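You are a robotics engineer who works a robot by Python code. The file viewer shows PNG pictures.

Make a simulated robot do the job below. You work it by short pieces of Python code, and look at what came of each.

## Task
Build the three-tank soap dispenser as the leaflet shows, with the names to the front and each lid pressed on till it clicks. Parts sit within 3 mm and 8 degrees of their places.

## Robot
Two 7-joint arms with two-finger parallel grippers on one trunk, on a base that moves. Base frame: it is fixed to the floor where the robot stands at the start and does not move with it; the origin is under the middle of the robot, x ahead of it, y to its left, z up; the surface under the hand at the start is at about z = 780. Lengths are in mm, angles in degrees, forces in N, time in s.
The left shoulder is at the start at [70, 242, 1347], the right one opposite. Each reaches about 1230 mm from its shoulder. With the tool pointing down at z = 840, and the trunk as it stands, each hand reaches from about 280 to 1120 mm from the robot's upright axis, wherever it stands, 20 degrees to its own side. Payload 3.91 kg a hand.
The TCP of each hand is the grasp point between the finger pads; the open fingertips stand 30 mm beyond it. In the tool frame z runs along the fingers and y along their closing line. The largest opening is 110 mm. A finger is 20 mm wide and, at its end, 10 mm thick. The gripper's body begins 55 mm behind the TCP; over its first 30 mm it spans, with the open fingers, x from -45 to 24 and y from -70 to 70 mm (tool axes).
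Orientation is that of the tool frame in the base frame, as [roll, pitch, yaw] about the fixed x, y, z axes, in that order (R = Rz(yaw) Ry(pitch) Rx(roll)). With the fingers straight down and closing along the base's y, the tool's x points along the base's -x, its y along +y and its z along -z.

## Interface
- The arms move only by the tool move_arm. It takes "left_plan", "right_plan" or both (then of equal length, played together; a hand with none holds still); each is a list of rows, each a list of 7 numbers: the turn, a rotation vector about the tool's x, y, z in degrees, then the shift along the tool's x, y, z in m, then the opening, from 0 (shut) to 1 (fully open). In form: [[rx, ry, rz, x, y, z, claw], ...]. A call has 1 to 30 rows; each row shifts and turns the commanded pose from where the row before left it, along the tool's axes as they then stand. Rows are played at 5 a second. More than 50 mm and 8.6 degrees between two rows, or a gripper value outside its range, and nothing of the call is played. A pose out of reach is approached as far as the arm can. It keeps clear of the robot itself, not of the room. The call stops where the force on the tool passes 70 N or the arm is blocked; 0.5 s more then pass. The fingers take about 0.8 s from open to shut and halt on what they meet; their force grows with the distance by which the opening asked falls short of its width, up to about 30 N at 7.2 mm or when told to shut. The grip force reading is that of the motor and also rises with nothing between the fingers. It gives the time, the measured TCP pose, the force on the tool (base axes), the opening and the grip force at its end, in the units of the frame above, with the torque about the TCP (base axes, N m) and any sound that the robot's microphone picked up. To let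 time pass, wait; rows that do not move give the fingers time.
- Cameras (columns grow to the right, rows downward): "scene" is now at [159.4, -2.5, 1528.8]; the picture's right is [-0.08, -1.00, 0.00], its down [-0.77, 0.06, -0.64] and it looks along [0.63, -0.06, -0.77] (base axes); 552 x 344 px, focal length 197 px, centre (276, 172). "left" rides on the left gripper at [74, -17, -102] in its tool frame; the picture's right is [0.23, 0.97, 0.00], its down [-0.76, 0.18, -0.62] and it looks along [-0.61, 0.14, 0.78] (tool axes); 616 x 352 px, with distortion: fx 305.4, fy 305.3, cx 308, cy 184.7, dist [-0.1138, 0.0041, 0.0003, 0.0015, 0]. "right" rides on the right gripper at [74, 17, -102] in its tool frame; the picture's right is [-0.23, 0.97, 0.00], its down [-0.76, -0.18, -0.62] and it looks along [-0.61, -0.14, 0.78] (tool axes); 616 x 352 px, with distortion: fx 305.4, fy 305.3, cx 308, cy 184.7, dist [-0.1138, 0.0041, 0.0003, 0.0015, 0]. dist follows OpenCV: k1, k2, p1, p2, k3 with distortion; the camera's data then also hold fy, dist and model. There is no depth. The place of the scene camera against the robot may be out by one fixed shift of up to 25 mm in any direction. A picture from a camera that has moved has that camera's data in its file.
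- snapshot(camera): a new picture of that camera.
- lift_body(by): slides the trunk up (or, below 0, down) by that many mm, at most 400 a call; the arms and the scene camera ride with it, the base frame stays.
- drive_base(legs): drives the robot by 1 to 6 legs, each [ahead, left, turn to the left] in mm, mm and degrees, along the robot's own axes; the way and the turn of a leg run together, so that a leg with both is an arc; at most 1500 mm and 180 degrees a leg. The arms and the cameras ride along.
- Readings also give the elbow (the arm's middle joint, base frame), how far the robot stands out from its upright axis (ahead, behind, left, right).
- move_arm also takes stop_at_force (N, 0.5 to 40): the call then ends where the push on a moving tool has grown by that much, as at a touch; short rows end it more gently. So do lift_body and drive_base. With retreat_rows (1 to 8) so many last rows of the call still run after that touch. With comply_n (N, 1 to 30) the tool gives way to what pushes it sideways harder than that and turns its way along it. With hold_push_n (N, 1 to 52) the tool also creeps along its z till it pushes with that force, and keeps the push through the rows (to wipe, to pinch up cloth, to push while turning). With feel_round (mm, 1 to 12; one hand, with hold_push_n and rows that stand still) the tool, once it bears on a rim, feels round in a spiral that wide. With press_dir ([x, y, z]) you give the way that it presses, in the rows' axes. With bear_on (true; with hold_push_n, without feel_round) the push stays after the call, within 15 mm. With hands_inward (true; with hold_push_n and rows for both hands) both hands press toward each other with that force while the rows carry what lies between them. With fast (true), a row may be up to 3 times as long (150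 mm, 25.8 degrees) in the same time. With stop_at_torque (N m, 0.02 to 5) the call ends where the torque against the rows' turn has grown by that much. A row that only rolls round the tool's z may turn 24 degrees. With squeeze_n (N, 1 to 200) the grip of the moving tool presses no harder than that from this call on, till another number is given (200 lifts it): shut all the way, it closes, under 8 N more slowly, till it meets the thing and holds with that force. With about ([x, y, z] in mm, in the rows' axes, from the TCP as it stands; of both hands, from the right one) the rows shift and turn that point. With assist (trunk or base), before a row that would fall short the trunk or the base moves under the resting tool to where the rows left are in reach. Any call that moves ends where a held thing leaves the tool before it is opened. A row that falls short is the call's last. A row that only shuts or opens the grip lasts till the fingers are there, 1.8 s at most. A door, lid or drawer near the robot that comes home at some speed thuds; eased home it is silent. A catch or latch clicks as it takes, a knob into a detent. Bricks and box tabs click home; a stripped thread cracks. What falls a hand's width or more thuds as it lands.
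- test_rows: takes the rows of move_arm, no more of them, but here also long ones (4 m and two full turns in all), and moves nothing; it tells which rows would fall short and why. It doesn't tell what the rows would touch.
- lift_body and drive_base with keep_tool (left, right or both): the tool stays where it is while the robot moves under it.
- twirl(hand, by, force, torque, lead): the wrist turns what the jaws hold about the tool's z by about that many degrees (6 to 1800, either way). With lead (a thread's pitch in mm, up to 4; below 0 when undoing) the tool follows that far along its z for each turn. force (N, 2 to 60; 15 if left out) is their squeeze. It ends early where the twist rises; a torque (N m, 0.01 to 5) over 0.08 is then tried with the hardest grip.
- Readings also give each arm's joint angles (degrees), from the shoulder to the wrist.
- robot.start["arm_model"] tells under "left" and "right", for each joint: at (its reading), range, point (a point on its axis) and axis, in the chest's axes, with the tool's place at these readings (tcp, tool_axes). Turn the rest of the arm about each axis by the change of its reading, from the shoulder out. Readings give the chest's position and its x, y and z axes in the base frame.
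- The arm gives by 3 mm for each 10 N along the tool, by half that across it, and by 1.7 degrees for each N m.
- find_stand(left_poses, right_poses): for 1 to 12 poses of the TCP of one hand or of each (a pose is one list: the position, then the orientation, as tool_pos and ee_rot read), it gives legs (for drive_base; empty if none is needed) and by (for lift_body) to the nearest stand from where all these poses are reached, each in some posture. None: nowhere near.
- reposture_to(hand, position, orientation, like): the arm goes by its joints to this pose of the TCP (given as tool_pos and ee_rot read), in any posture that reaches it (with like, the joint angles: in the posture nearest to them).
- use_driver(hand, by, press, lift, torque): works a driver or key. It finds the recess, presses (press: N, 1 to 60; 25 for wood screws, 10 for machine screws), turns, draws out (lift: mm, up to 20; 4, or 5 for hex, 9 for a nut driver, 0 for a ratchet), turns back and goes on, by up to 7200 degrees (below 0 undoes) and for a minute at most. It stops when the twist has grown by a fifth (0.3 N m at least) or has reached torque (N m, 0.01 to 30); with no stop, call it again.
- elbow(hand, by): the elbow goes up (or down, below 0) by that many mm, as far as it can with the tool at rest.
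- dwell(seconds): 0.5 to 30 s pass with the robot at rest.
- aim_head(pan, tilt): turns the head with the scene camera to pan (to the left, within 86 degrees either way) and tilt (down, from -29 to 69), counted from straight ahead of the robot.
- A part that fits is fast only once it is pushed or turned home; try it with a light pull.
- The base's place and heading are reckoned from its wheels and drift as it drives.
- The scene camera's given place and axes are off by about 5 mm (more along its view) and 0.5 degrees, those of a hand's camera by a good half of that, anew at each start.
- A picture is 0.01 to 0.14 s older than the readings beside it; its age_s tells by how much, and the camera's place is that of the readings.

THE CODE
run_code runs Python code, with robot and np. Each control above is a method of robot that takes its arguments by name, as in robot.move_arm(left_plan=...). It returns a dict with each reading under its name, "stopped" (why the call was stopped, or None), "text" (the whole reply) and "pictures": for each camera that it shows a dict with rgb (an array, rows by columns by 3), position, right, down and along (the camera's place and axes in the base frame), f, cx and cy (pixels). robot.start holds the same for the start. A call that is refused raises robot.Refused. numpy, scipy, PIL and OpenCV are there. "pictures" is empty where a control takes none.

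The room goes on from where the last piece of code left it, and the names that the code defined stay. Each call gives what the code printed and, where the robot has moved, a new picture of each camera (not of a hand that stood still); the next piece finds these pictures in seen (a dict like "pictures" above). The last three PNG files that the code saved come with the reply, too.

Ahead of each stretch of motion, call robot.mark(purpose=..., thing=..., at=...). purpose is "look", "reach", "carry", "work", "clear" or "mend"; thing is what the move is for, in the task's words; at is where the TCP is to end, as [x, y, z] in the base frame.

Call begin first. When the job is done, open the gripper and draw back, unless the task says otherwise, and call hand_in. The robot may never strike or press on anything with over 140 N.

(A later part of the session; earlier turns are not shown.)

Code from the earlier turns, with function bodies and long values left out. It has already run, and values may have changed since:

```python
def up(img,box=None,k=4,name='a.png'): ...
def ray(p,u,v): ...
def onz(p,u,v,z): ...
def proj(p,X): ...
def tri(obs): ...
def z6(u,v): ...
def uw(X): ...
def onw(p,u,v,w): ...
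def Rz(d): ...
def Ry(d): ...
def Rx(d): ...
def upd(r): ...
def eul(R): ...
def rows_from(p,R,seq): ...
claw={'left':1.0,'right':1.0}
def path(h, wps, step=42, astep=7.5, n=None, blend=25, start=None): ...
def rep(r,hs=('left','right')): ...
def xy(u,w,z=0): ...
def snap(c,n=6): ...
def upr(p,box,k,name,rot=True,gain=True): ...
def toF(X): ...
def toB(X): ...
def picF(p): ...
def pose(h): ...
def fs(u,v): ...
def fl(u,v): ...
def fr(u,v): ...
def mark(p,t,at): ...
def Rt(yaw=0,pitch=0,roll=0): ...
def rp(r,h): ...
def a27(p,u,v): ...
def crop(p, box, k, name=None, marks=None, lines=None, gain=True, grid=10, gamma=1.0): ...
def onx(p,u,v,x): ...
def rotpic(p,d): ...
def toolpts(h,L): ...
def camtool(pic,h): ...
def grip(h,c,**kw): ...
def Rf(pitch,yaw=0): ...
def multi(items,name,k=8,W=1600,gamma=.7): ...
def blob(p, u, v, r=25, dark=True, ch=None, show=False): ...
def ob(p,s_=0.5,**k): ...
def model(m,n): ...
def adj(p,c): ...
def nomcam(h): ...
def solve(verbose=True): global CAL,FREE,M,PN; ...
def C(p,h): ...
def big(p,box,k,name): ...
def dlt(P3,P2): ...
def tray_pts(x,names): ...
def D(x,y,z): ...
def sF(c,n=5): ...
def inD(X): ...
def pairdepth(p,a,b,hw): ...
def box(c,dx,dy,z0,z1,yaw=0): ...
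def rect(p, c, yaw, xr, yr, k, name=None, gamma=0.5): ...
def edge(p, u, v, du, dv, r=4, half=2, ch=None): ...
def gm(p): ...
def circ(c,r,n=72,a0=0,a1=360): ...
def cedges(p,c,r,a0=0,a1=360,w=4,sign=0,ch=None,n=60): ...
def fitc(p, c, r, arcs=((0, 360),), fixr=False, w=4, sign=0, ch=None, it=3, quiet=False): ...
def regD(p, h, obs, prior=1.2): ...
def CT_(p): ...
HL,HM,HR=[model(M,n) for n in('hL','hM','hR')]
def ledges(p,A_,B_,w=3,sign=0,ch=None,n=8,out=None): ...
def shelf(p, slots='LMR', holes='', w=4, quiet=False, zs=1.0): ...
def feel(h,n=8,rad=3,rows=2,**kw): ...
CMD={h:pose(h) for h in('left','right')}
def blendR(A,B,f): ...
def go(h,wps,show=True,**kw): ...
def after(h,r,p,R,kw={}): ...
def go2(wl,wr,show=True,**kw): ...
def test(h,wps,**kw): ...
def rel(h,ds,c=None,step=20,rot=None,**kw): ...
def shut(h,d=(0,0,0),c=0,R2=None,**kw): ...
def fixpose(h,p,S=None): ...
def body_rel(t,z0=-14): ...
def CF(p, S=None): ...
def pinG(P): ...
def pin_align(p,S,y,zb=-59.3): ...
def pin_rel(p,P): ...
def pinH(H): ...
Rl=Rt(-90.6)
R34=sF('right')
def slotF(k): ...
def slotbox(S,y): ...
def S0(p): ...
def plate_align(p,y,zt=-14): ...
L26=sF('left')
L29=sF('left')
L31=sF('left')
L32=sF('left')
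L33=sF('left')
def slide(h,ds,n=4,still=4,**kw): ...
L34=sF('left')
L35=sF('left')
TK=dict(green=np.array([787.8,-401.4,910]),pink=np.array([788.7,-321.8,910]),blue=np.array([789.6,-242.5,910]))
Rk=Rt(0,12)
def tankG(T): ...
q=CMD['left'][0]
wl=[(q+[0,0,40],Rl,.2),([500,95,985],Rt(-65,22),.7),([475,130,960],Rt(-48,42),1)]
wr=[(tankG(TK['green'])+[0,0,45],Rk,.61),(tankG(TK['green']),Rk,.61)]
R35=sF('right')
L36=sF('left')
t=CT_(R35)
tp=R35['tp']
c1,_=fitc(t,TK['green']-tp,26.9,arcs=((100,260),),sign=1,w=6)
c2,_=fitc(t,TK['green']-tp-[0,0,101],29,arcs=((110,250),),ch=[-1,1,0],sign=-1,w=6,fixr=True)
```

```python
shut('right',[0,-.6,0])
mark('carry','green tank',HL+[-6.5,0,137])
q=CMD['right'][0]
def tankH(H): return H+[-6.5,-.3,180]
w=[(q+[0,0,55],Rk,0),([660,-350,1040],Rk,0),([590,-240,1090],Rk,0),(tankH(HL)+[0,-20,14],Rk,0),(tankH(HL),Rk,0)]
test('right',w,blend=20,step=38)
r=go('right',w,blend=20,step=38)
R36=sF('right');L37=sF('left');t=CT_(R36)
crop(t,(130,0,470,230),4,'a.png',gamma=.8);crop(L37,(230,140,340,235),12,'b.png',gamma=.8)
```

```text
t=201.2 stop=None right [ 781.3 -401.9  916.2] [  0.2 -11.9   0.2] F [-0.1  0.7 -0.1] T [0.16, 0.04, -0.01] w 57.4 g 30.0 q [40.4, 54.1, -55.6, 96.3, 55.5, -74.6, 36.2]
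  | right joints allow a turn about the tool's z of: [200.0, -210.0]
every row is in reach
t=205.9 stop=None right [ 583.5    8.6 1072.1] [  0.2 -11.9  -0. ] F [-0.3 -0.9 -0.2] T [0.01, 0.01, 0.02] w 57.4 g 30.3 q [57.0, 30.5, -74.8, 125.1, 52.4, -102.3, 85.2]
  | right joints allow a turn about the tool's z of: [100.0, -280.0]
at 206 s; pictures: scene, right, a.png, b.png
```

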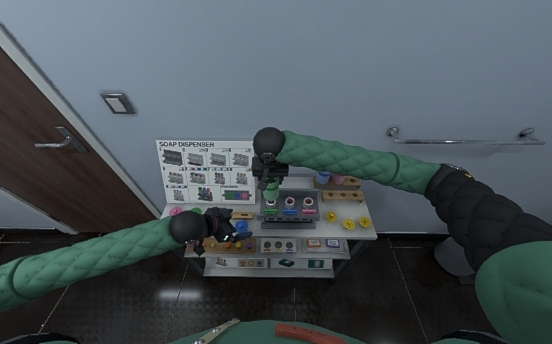

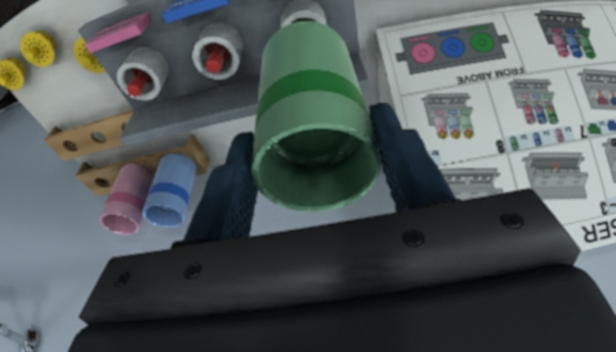

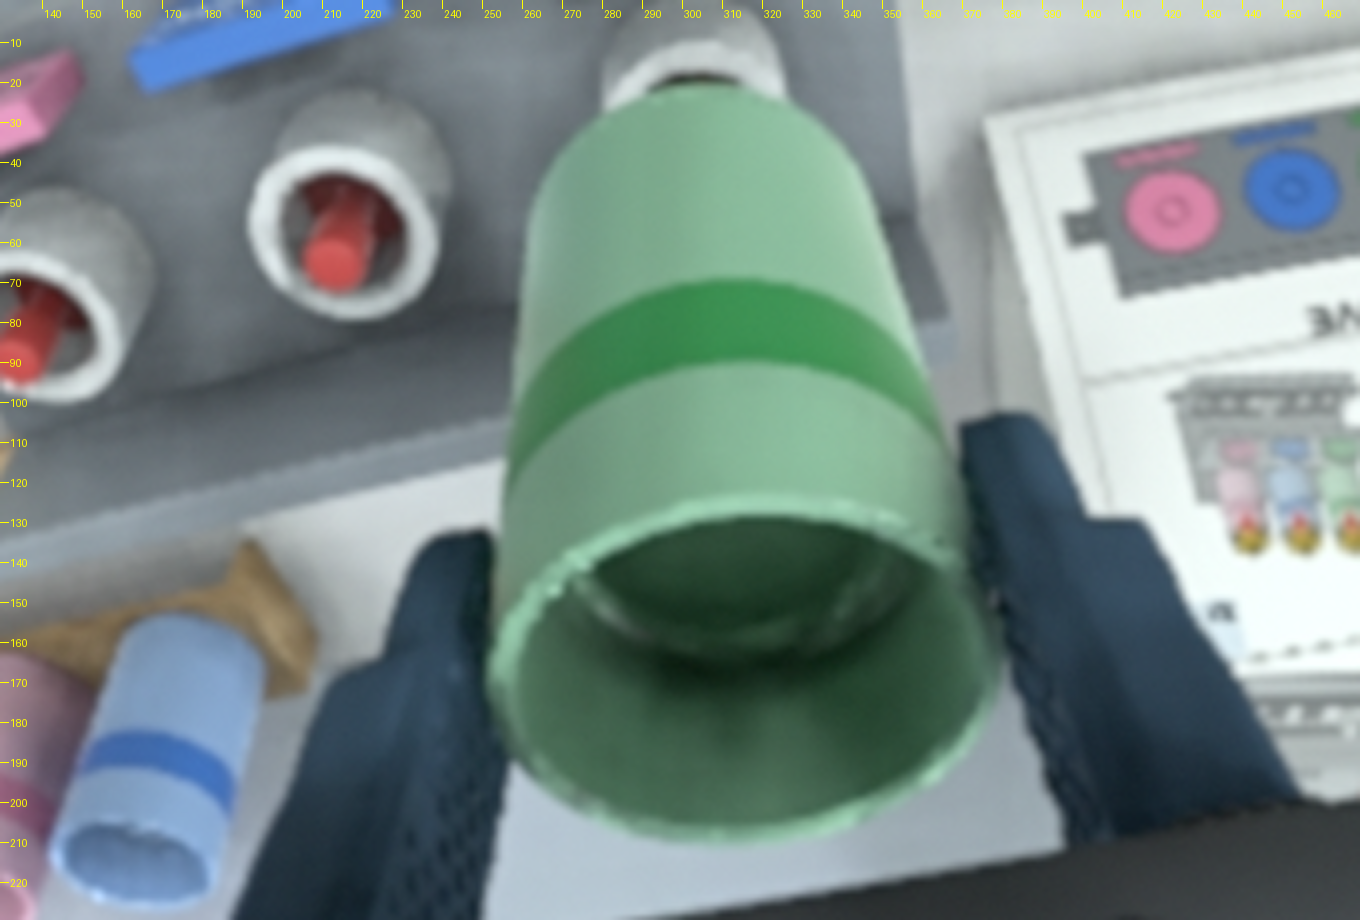

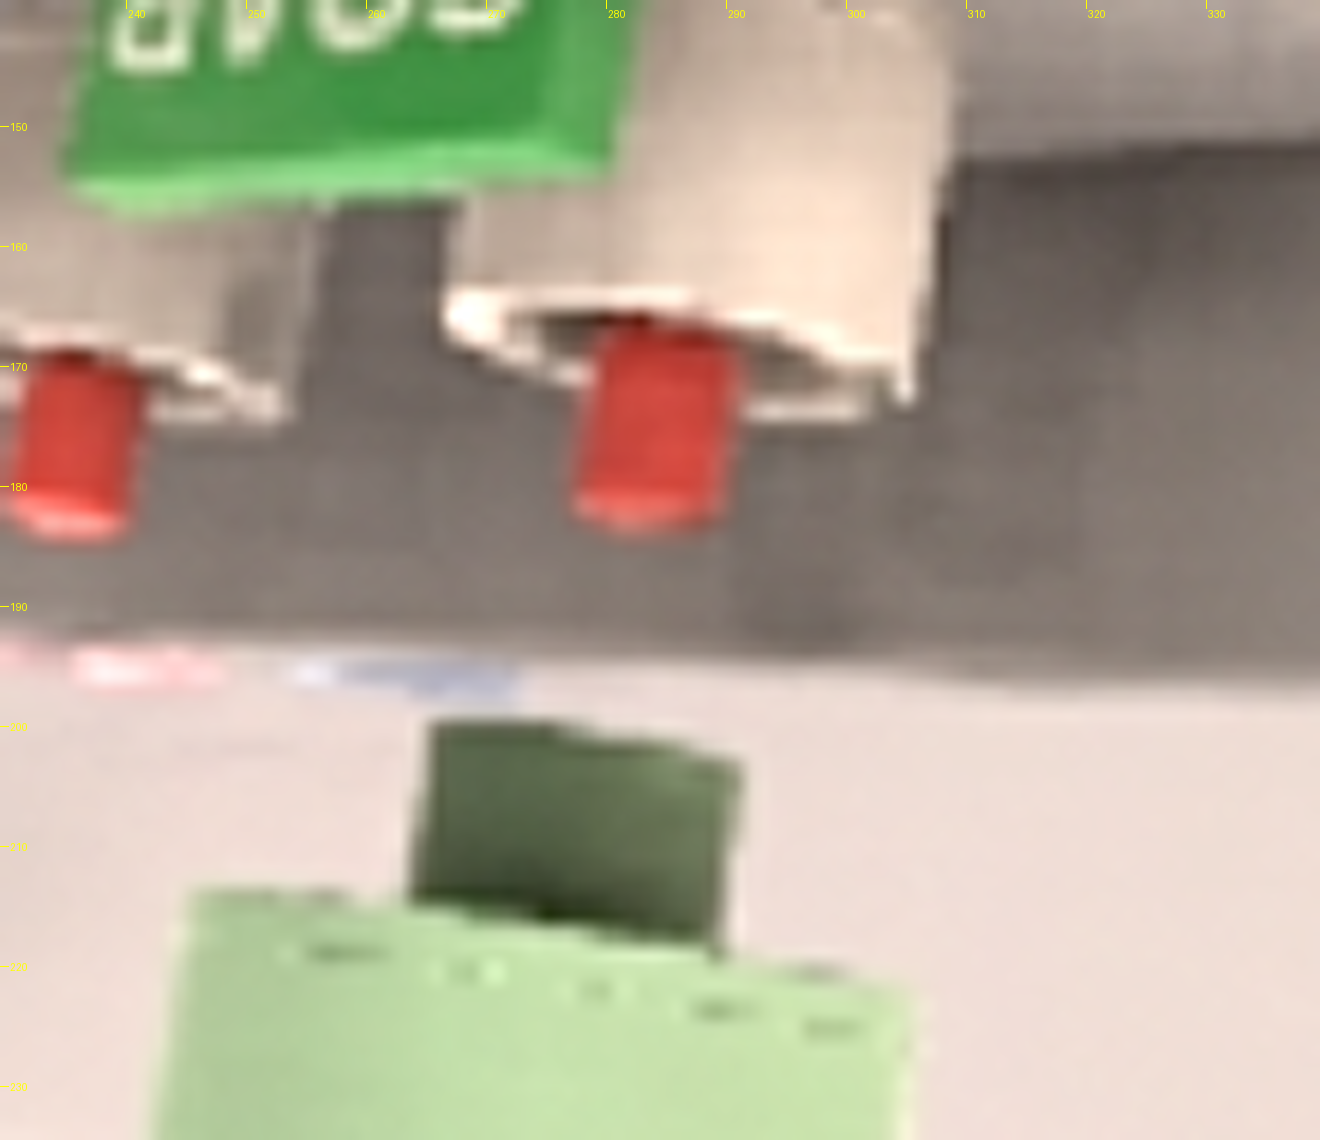

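```python
def side_off(p,H,eb,en):
    f=CF(p);o=f['position'];dist=np.linalg.norm((H-o)[:2])
    def az(e):
        a=[];zs=[]
        for u,v in e:
            q=edge(p,u,v,1,.13,r=3,half=3);d=ray(f,*q)[1];a.append(np.arctan2(d[1],d[0]));zs.append(o[2]+dist*d[2]/np.linalg.norm(d[:2]))
        return np.mean(a),dist*np.sin(abs(a[1]-a[0])/2),np.mean(zs)
    ab,rb,zb=az(eb);an,rn,zn=az(en);n=np.array([-np.sin(ab),np.cos(ab)])
    print('body r',round(rb,1),'z',round(zb),'part r',round(rn,1),'z',round(zn),'part - body along',np.round(n,2).tolist(),round(dist*(an-ab),2));return n,dist*(an-ab)
n_,e_=side_off(L37,HL,[(266.9,161),(306.6,165)],[(264.3,207),(290.3,211)])
side_off(L37,HL,[(266.9,161),(306.6,165)],[(278.3,175),(290.3,176.5)])
f=CF(L37);print('neck tip',onx(f,277.5,200.5,590)[2],'tank bottom',onx(f,275,217,590)[2],'rim',onx(f,286,168.5,590)[2],'pin top',onx(f,283.5,182.5,590)[2])
def tank_rel(p,zt,col):
    t=CT_(p);ch={'green':[-1,1,0],'pink':[1,-1,0],'blue':[-1,0,1]}[col]
    c1,_=fitc(t,[6.5,0,zt],26.5,arcs=((100,260),),sign=1,w=6);c2,_=fitc(t,[7,0,zt-101],29,arcs=((110,250),),ch=ch,sign=-1,w=6,fixr=True);return c1,c2
c1,c2=tank_rel(R36,-6,'green');S=S0(R36);t=CT_(R36)
for y in(0,-75): fitc(t,S(0,y,30),19.1,arcs=((-100,100),),sign=-1,w=5,fixr=True);print(S(0,y,30))
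fitc(t,S(0,75,30),19.1,arcs=((120,240),),sign=-1,w=4,fixr=True);fitc(t,S(0,75,30),14.5,arcs=((150,210),),sign=1,w=4,fixr=True);print(S(0,75,30))
```

```text
body r 19.5 z 914 part r 12.4 z 960 part - body along [0.7, 0.72] -2.06
body r 19.5 z 914 part r 6.3 z 927 part - body along [0.7, 0.72] -1.31
neck tip 951.3709031038458 tank bottom 967.2853181815842 rim 919.7949232289671 pin top 933.689229222986
circle [8.47, -0.18, -6.0] r 26.39 n 25 mad 0.1
circle [7.36, -0.48, -107.0] r 29 n 23 mad 0.15
circle [6.71, -73.92, -150.78] r 19.1 n 33 mad 0.09
[   6.9  -74.2 -150.8]
circle [6.26, -148.42, -150.78] r 19.1 n 33 mad 0.16
[   6.2 -149.2 -150.8]
circle [6.59, 1.35, -150.78] r 19.1 n 17 mad 0.17
circle [7.28, 0.12, -150.78] r 14.5 n 10 mad 0.09
[   7.6    0.8 -150.8]
at 206 s; pictures: none, as the robot has not moved
```

```python
r=rel('right',[[.5,1.8,-10],[0,0,-39]],step=5,stop_at_force=6,blend=2)
R37=sF('right');L38=sF('left');crop(L38,(220,110,360,235),9,'b.png',gamma=.8)
```

```text
t=208.8 stop=None right [ 584.3    9.4 1023.1] [  0.3 -11.9  -0. ] F [ 0.  -1.4  1.4] T [0.06, 0.03, 0.02] w 57.4 g 30.1 q [54.2, 30.6, -76.9, 122.7, 48.3, -99.0, 83.8]
  | right joints allow a turn about the tool's z of: [110.0, -290.0]
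at 209 s; pictures: scene, right, b.png
```

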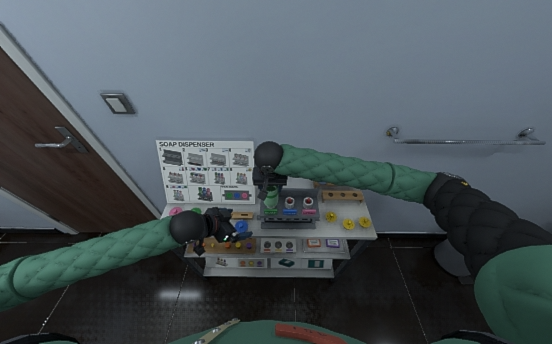

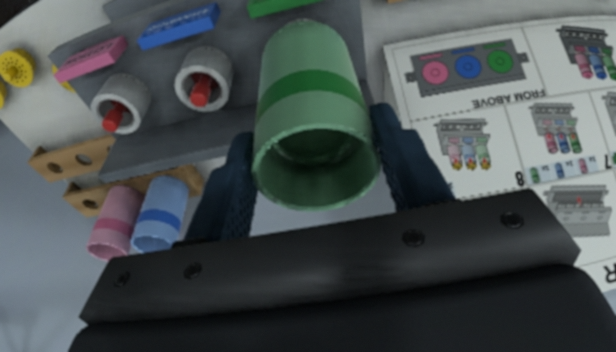

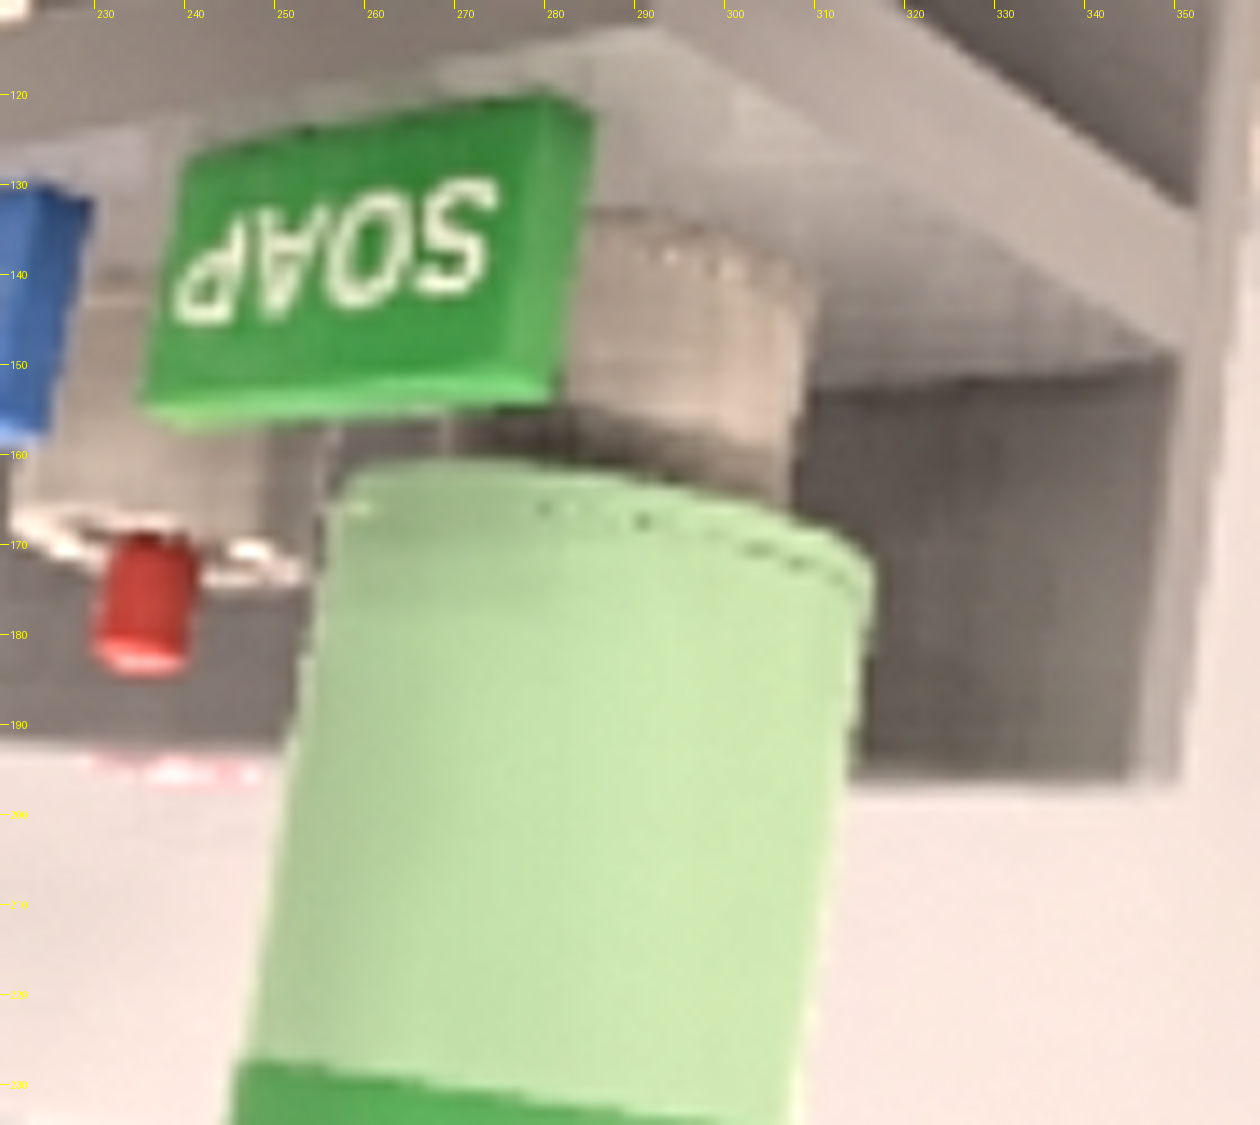

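```python
La=sF('left');Ra=sF('right');Sa=sF('scene')
crop(La,(150,20,400,260),4,'a.png',gamma=.8)
crop(Ra,(0,0,616,352),2,'b.png',gamma=.8)
crop(Sa,(130,80,430,300),4,'c.png',gamma=.8)
print(pose('right'),pose('left'))
```

```text
(array([ 584.3,    9.4, 1023.1]), array([[-1. , -0. ,  0.2],
       [ 0. ,  1. ,  0. ],
       [-0.2,  0. , -1. ]])) (array([475.7, 131.7, 959.8]), array([[-0.5,  0.7,  0.4],
       [ 0.6,  0.7, -0.5],
       [-0.7, -0. , -0.7]]))
at 209 s; pictures: a.png, b.png, c.png
```

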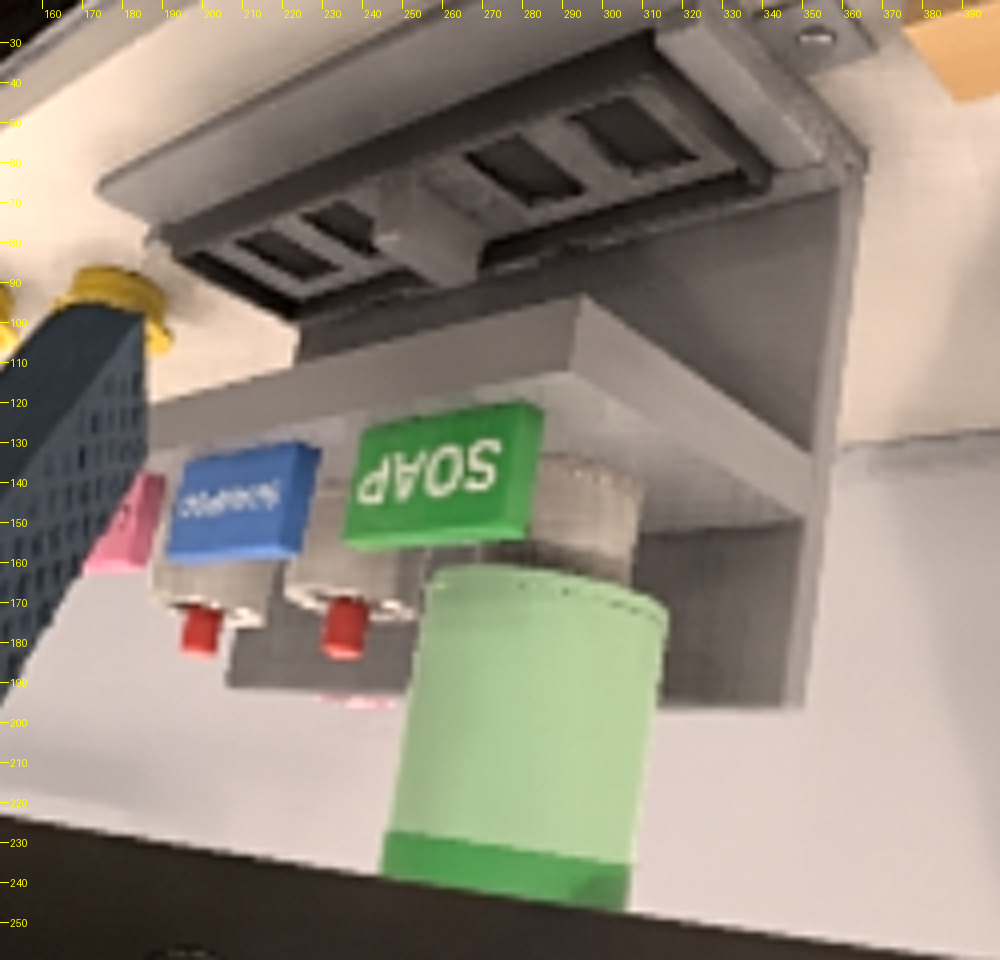

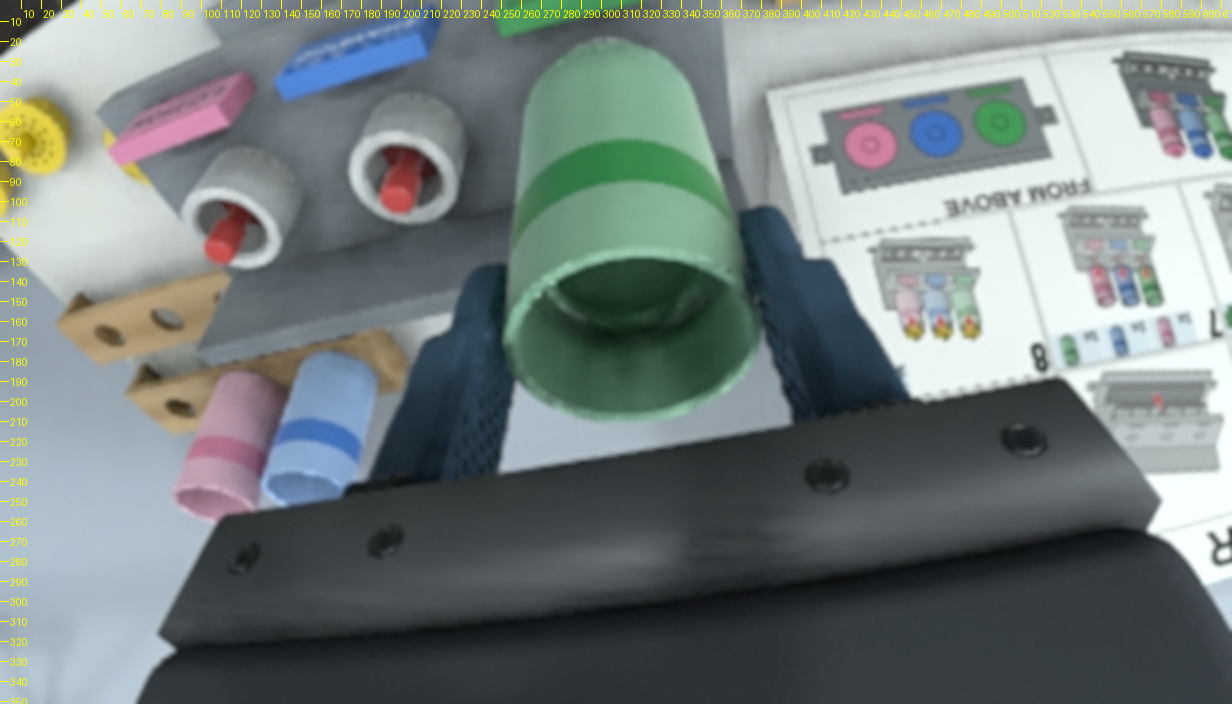

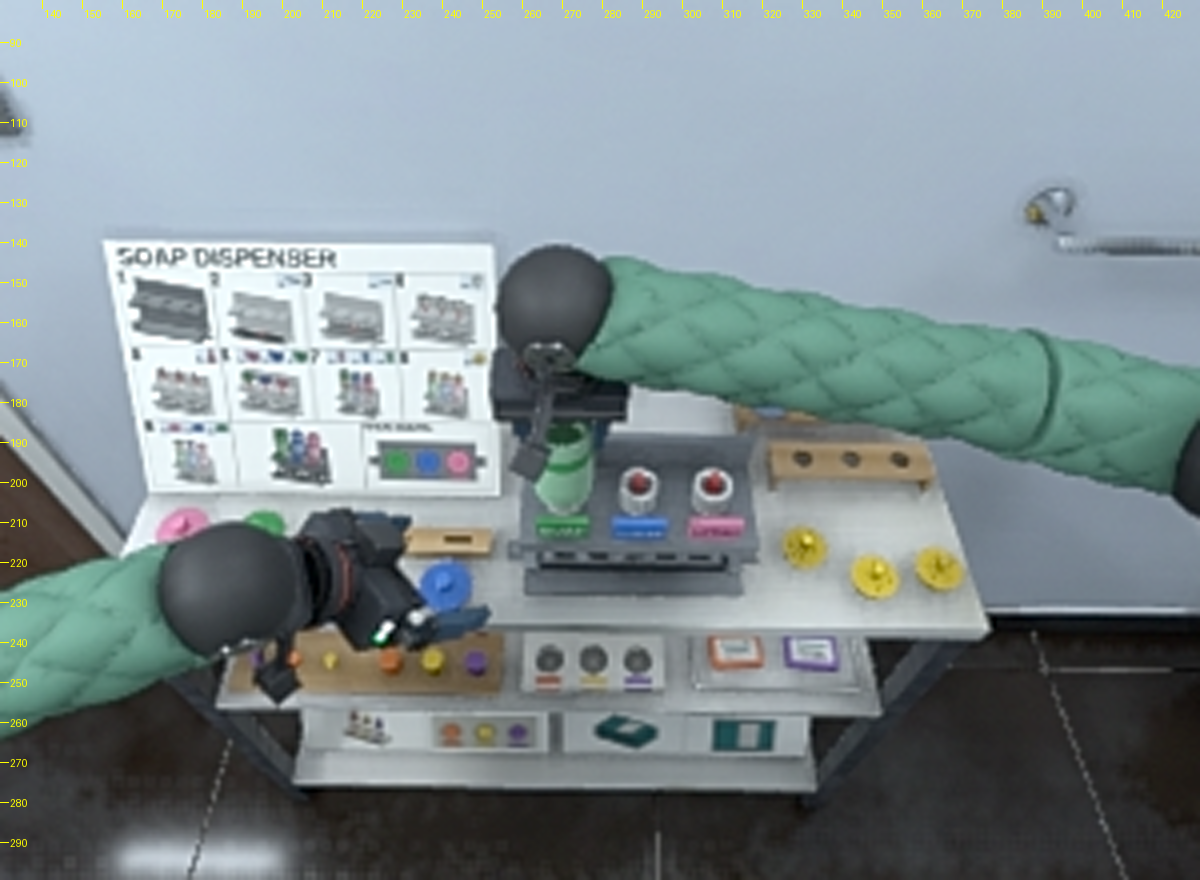

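```python
mark('carry','green tank',[584.3,9.9,1020])
r=rel('right',[[0,0,-4]],step=2,stop_at_force=5)
```

```text
t=209.9 stop=stopped in row 2 (right hand): the force on the tool changed by as much as was asked; the commanded pose now lies on the row's line, as far along as the tool got right [ 584.3    9.5 1023.1] [  0.2 -11.9  -0. ] F [-0.4  0.8  2.1] T [0.04, -0.04, -0.01] w 57.4 g 29.5 q [54.2, 30.6, -76.8, 122.7, 48.3, -99.1, 83.8]
  | right joints allow a turn about the tool's z of: [110.0, -290.0]
  | stopped in row 2 (right hand): the force on the tool changed by as much as was asked; the commanded pose now lies on the row's line, as far along as the tool got
at 210 s; pictures: scene
```

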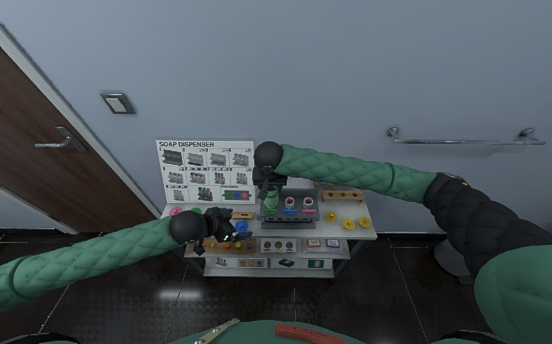

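```python
print(TK, CMD['right'][0])
mark('clear','green tank',[584.3,9.6,1070])
r=shut('right',c=.62)
q=CMD['right'][0].copy()
G=tankG(np.array(TK['blue']))
mark('reach','blue tank',G+[0,0,45])
w=[(q+[0,0,52],Rk,.62),(np.array([680,-110,1075]),Rk,.62),(G+[-10,0,95],Rk,.62),(G+[0,0,45],Rk,.62)]
r=go('right',w,step=38,blend=18)
Rb=sF('right');Lb=sF('left')
crop(Rb,(0,0,616,352),2,'a.png',gamma=.8)
crop(Lb,(150,20,400,260),4,'b.png',gamma=.8)
```

```text
{'green': array([ 787.8, -401.4,  910. ]), 'pink': array([ 788.7, -321.8,  910. ]), 'blue': array([ 789.6, -242.5,  910. ])} [ 584.3    9.5 1023.1]
t=210.4 stop=None right [ 584.4    9.3 1022.6] [  0.2 -11.9  -0. ] F [ 0.6 -0.1  0.5] T [-0.01, 0.0, -0.02] w 68.1 g 0.0 q [54.2, 30.6, -76.9, 122.7, 48.2, -99.1, 83.8]
  | right joints allow a turn about the tool's z of: [110.0, -290.0]
t=214.3 stop=None right [ 783.3 -242.4  961.8] [  0.2 -11.9  -0. ] F [-0.7 -0.6 -1. ] T [0.0, -0.02, 0.01] w 68.1 g 0.0 q [53.9, 47.0, -70.5, 101.8, 55.4, -79.3, 52.6]
  | right joints allow a turn about the tool's z of: [180.0, -230.0]
at 214 s; pictures: scene, right, a.png, b.png
```

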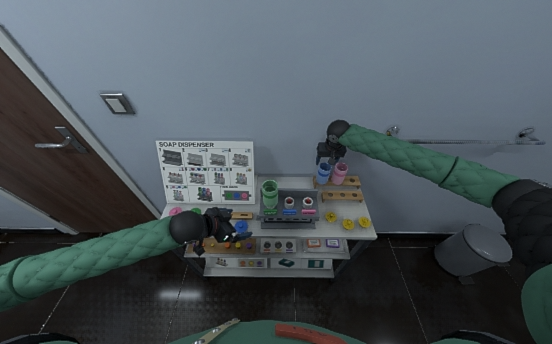

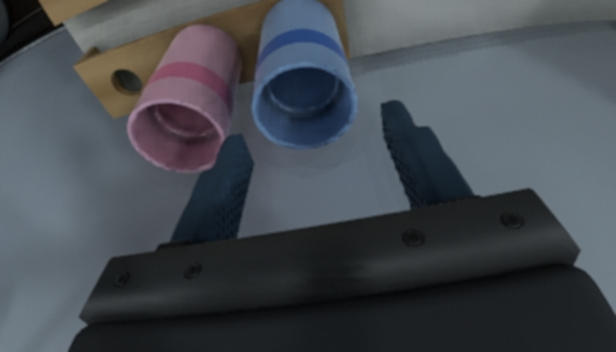

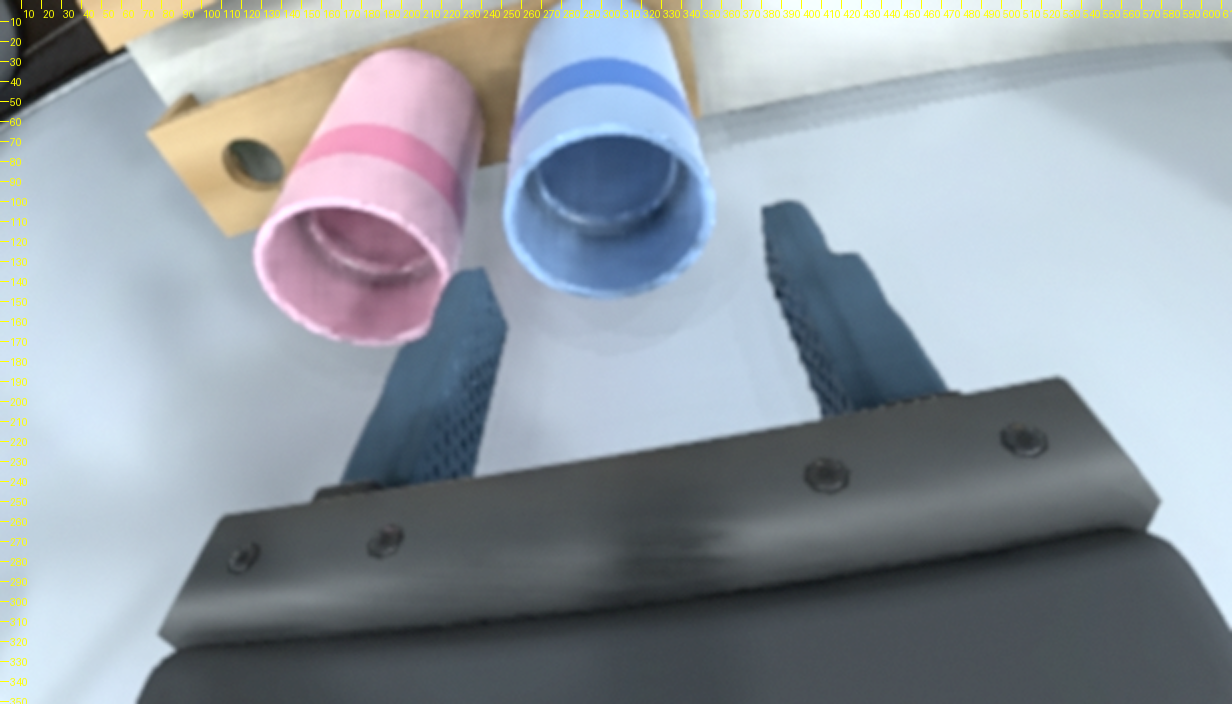

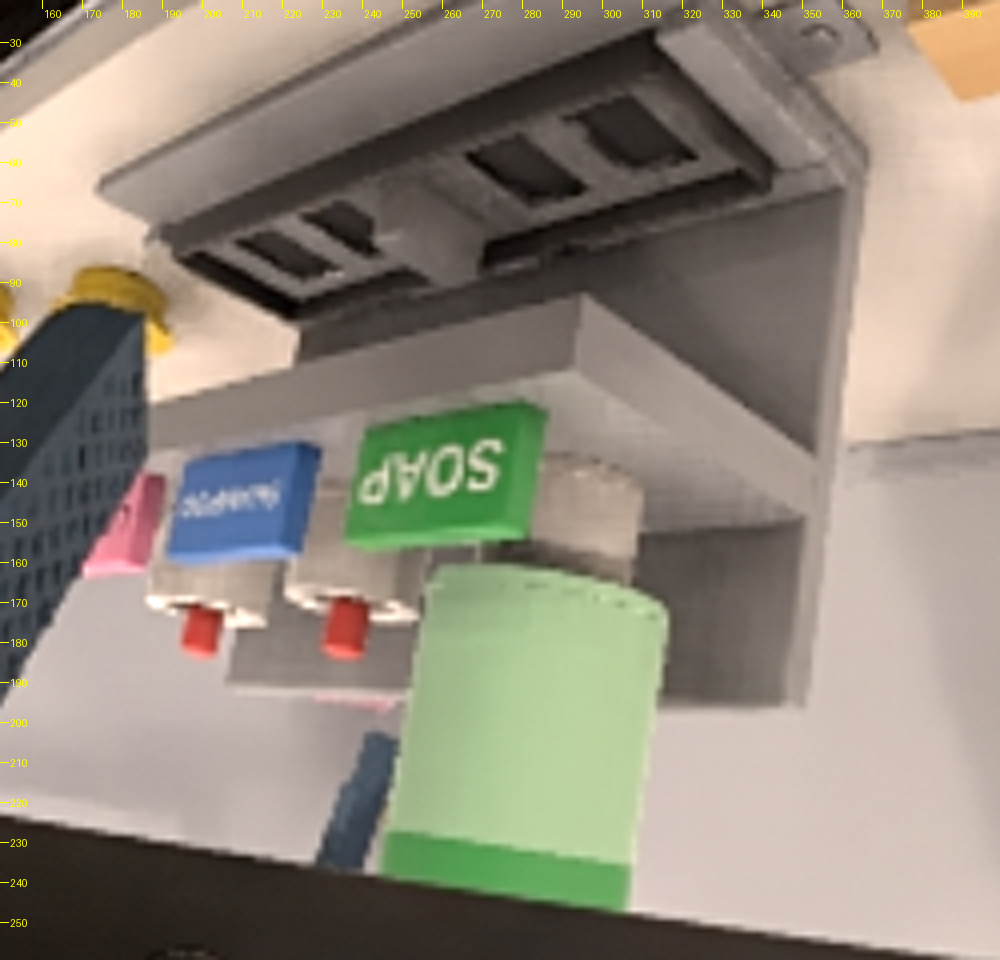

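```python
t=CT_(Rb)
zt=910-CMD['right'][0][2]
print(zt)
for r0,sg in((26.4,1),):
    c,_=fitc(t,[6.2,0,zt],r0,arcs=((100,260),),sign=sg,w=6)
c2,_=fitc(t,[6.2,0,zt],29,arcs=((-100,100),),sign=0,w=4)
c3,_=fitc(t,[5.3,-79.3,zt],26.4,arcs=((100,260),),sign=1,w=6)
crop(t,(110,30,380,190),4,'a.png',lines=[circ(c,26.4),circ(c,29),circ(c3,26.4),circ(c3,29)])
```

```text
-51.57221401100708
circle [6.09, -2.98, -51.57] r 26.57 n 26 mad 0.12
circle [3.41, -0.8, -51.57] r 28.86 n 17 mad 0.21
circle [5.61, -82.24, -51.57] r 26.96 n 26 mad 0.06
at 214 s; pictures: a.png
```

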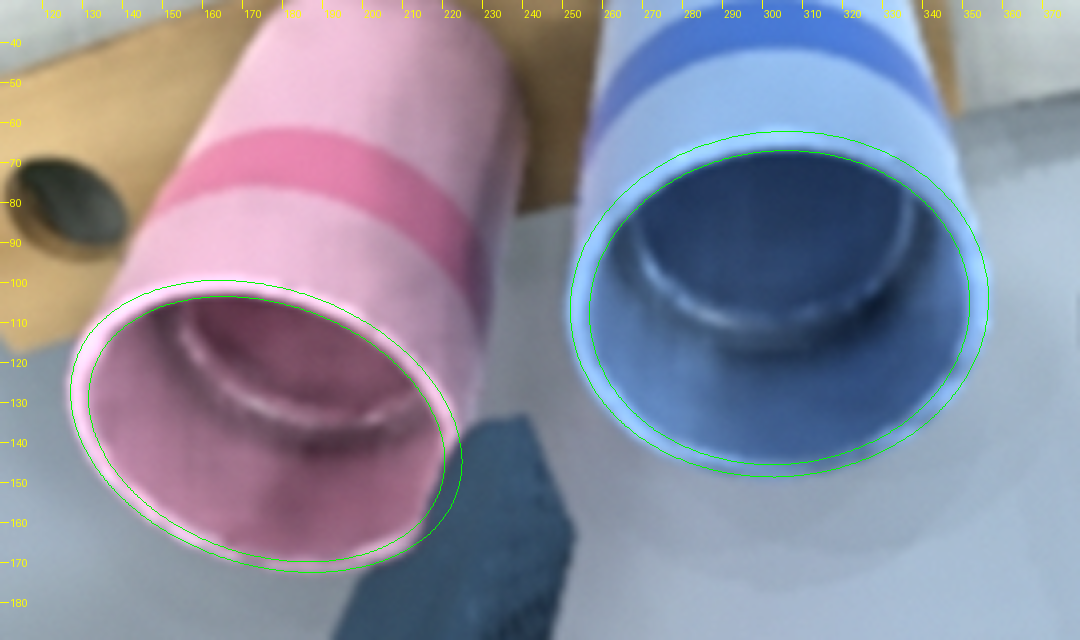

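```python
p0=CMD['right'][0].copy()
TK['pink']=p0+np.array([5.6,-82.24-.4,0]);TK['pink'][2]=910
G=p0+[0,-3.3,-45]
mark('reach','blue tank',G)
r=go('right',[(p0+[0,-3.3,-12],Rk,.61),(G,Rk,.61)],step=17,stop_at_force=None) if False else go('right',[(p0+[0,-3.3,-12],Rk,.61),(G,Rk,.61)],step=17)
Rc=sF('right');t=CT_(Rc)
c,_=fitc(t,[6.2,0,-6.5],26.4,arcs=((100,260),),sign=1,w=6)
```

```text
t=215.4 stop=None right [ 782.5 -245.5  917.3] [  0.2 -11.8   0.1] F [ 0.2 -0.6 -0.1] T [-0.03, -0.03, 0.01] w 68.1 g 0.0 q [51.4, 46.1, -71.1, 98.9, 53.3, -76.1, 51.6]
  | right joints allow a turn about the tool's z of: [180.0, -240.0]
circle [7.28, 0.16, -6.5] r 27.17 n 26 mad 0.12
at 215 s; pictures: scene, right
```

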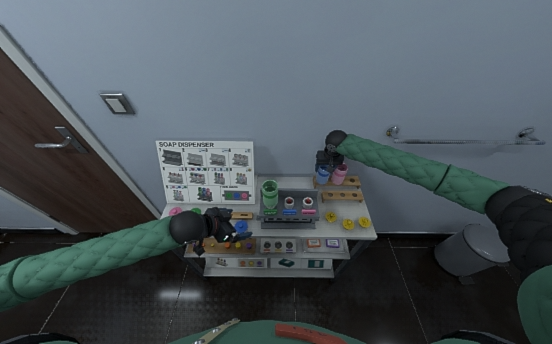

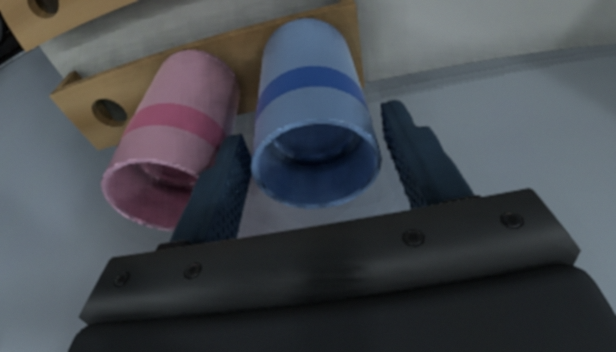

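```python
r=shut('right')
assert 54<r['right_gripper_width']<60
q=CMD['right'][0].copy()
T=tankH(np.array(HM))
mark('carry','blue tank',T)
w=[(q+[0,0,55],Rk,0),(np.array([705,-240,1055]),Rk,0),(np.array([605,-165,1092]),Rk,0),(T+[0,-20,14],Rk,0),(T,Rk,0)]
r=go('right',w,step=36,blend=20)
Rd=sF('right');Ld=sF('left')
c1,c2=tank_rel(Rd,-6.5,'blue')
crop(Rd,(60,0,420,240),3,'a.png',gamma=.8)
crop(Ld,(170,120,330,250),6,'b.png',gamma=.8)
```

```text
t=216.4 stop=None right [ 782.9 -246.   917.6] [  0.1 -12.1   0.1] F [-0.5 -1.1  0.4] T [0.0, 0.0, 0.0] w 57.2 g 29.9 q [51.3, 46.1, -71.1, 99.0, 53.1, -76.0, 51.7]
  | right joints allow a turn about the tool's z of: [180.0, -240.0]
t=220.4 stop=None right [ 584.8  -66.2 1069.8] [  0.  -12.1   0.1] F [ 0.4 -1.1 -0.8] T [-0.04, -0.02, -0.02] w 57.2 g 30.0 q [55.8, 39.1, -72.9, 128.6, 53.3, -99.4, 80.9]
  | right joints allow a turn about the tool's z of: [100.0, -280.0]
circle [6.86, -0.1, -6.5] r 26.51 n 24 mad 0.08
circle [5.92, -0.41, -107.5] r 29 n 23 mad 0.15
at 220 s; pictures: scene, right, a.png, b.png
```

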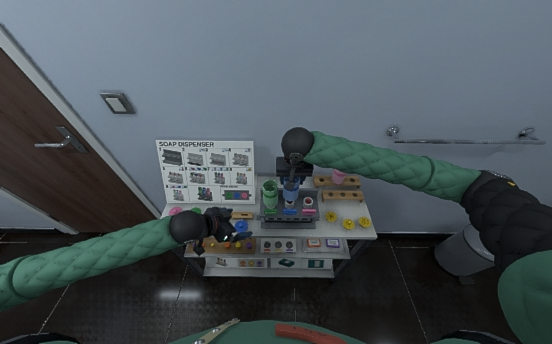

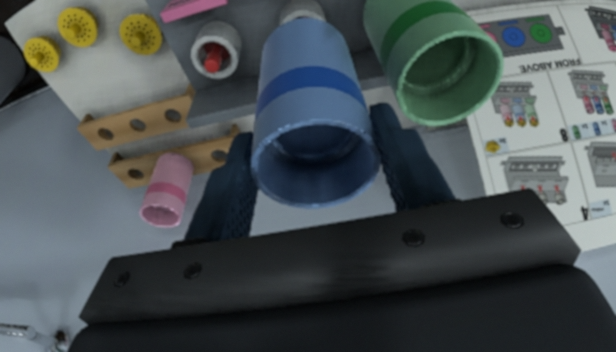

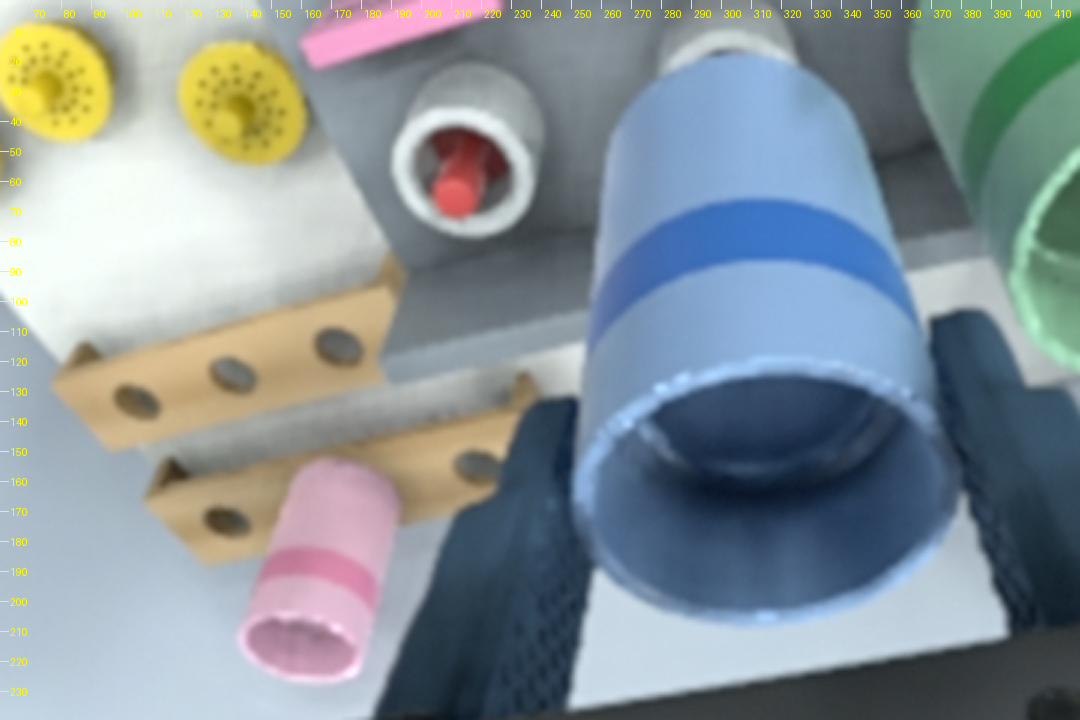

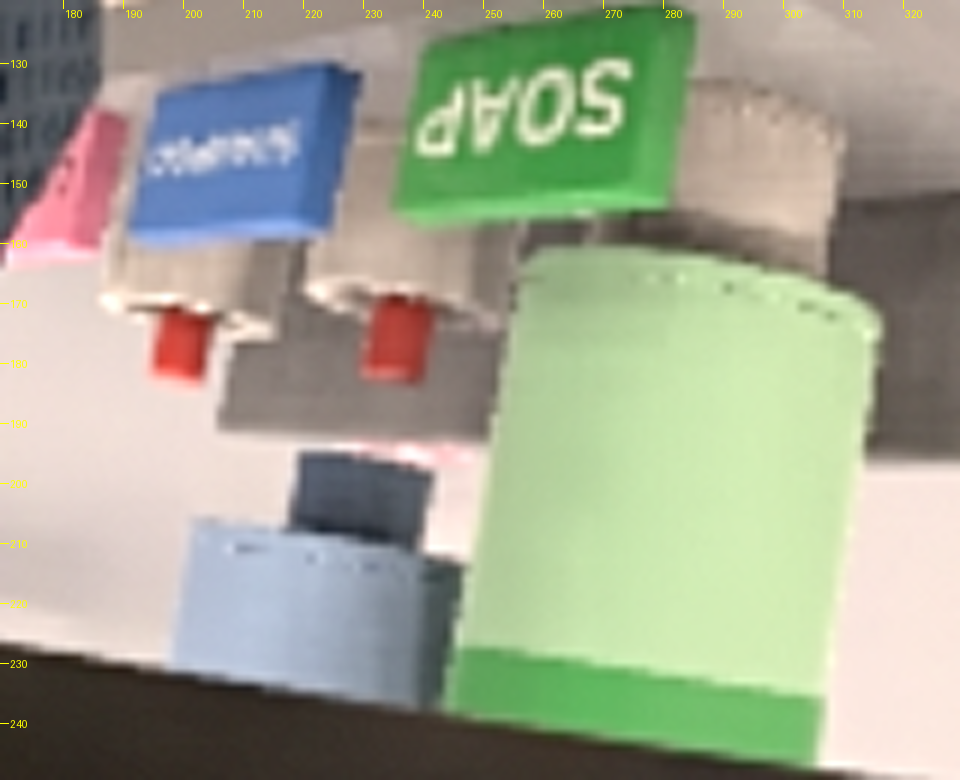

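```python
t=CT_(Rd);zr=921.3-1070.3
cb,_=fitc(t,[5,-75,zr],19.1,arcs=((-70,70),),sign=-1,w=5,fixr=True)
cb2,_=fitc(t,[5,-75,zr],14.2,arcs=((110,250),),sign=1,w=5)
cm,_=fitc(t,[5.5,0,zr],19.1,arcs=((140,220),),sign=-1,w=4,fixr=True)
cg,_=fitc(t,[6,75,1017-1070.3],26.4,arcs=((100,260),),sign=1,w=6)
crop(t,(180,0,400,100),5,'a.png',lines=[circ(cb,19.1),circ(cm,19.1),circ(c2,29)])
side_off(Ld,np.array(HM)+[0,0,40],[(221.0,161),(255.3,163)],[(218.6,201),(241,203)])
side_off(Ld,np.array(HM)+[0,0,40],[(230.5,177),(240.8,177)],[(218.6,201),(241,203)])
```

```text
circle [5.48, -74.58, -149.0] r 19.1 n 23 mad 0.08
circle [5.43, -74.72, -149.0] r 13.87 n 23 mad 0.08
circle [5.98, -0.28, -149.0] r 19.1 n 13 mad 0.1
circle [9.25, 78.2, -53.3] r 27.38 n 26 mad 0.06
body r 18.5 z 910 part r 12.3 z 956 part - body along [0.8, 0.6] -0.34
body r 5.2 z 927 part r 12.3 z 956 part - body along [0.8, 0.6] -1.86
at 220 s; pictures: a.png
```

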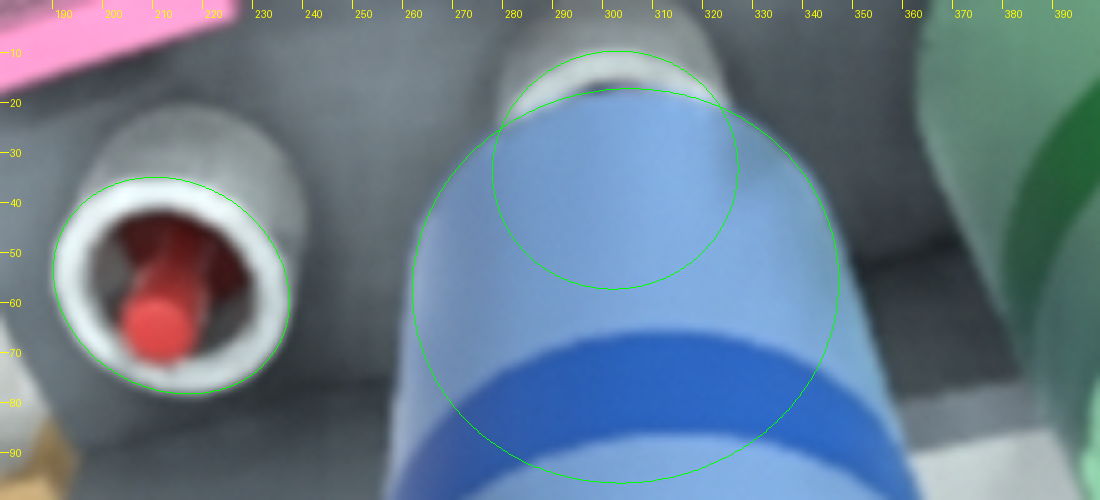

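```python
mark('carry','blue tank',CMD['right'][0]+[0,0,-49])
r=rel('right',[[0,0,-53]],step=5,stop_at_force=6)
Le=sF('left');crop(Le,(170,120,330,250),6,'b.png',gamma=.8)
```

```text
t=223.4 stop=stopped in row 12 (right hand): the force on the tool changed by as much as was asked; the commanded pose now lies on the row's line, as far along as the tool got right [ 583.9  -65.9 1024.5] [  0.  -12.    0.1] F [0.2 0.  1.6] T [0.05, 0.02, 0.0] w 57.2 g 30.7 q [52.8, 39.3, -74.8, 126.6, 49.2, -96.4, 79.8]
  | right joints allow a turn about the tool's z of: [110.0, -280.0]
  | stopped in row 12 (right hand): the force on the tool changed by as much as was asked; the commanded pose now lies on the row's line, as far along as the tool got
at 223 s; pictures: scene, right, b.png
```

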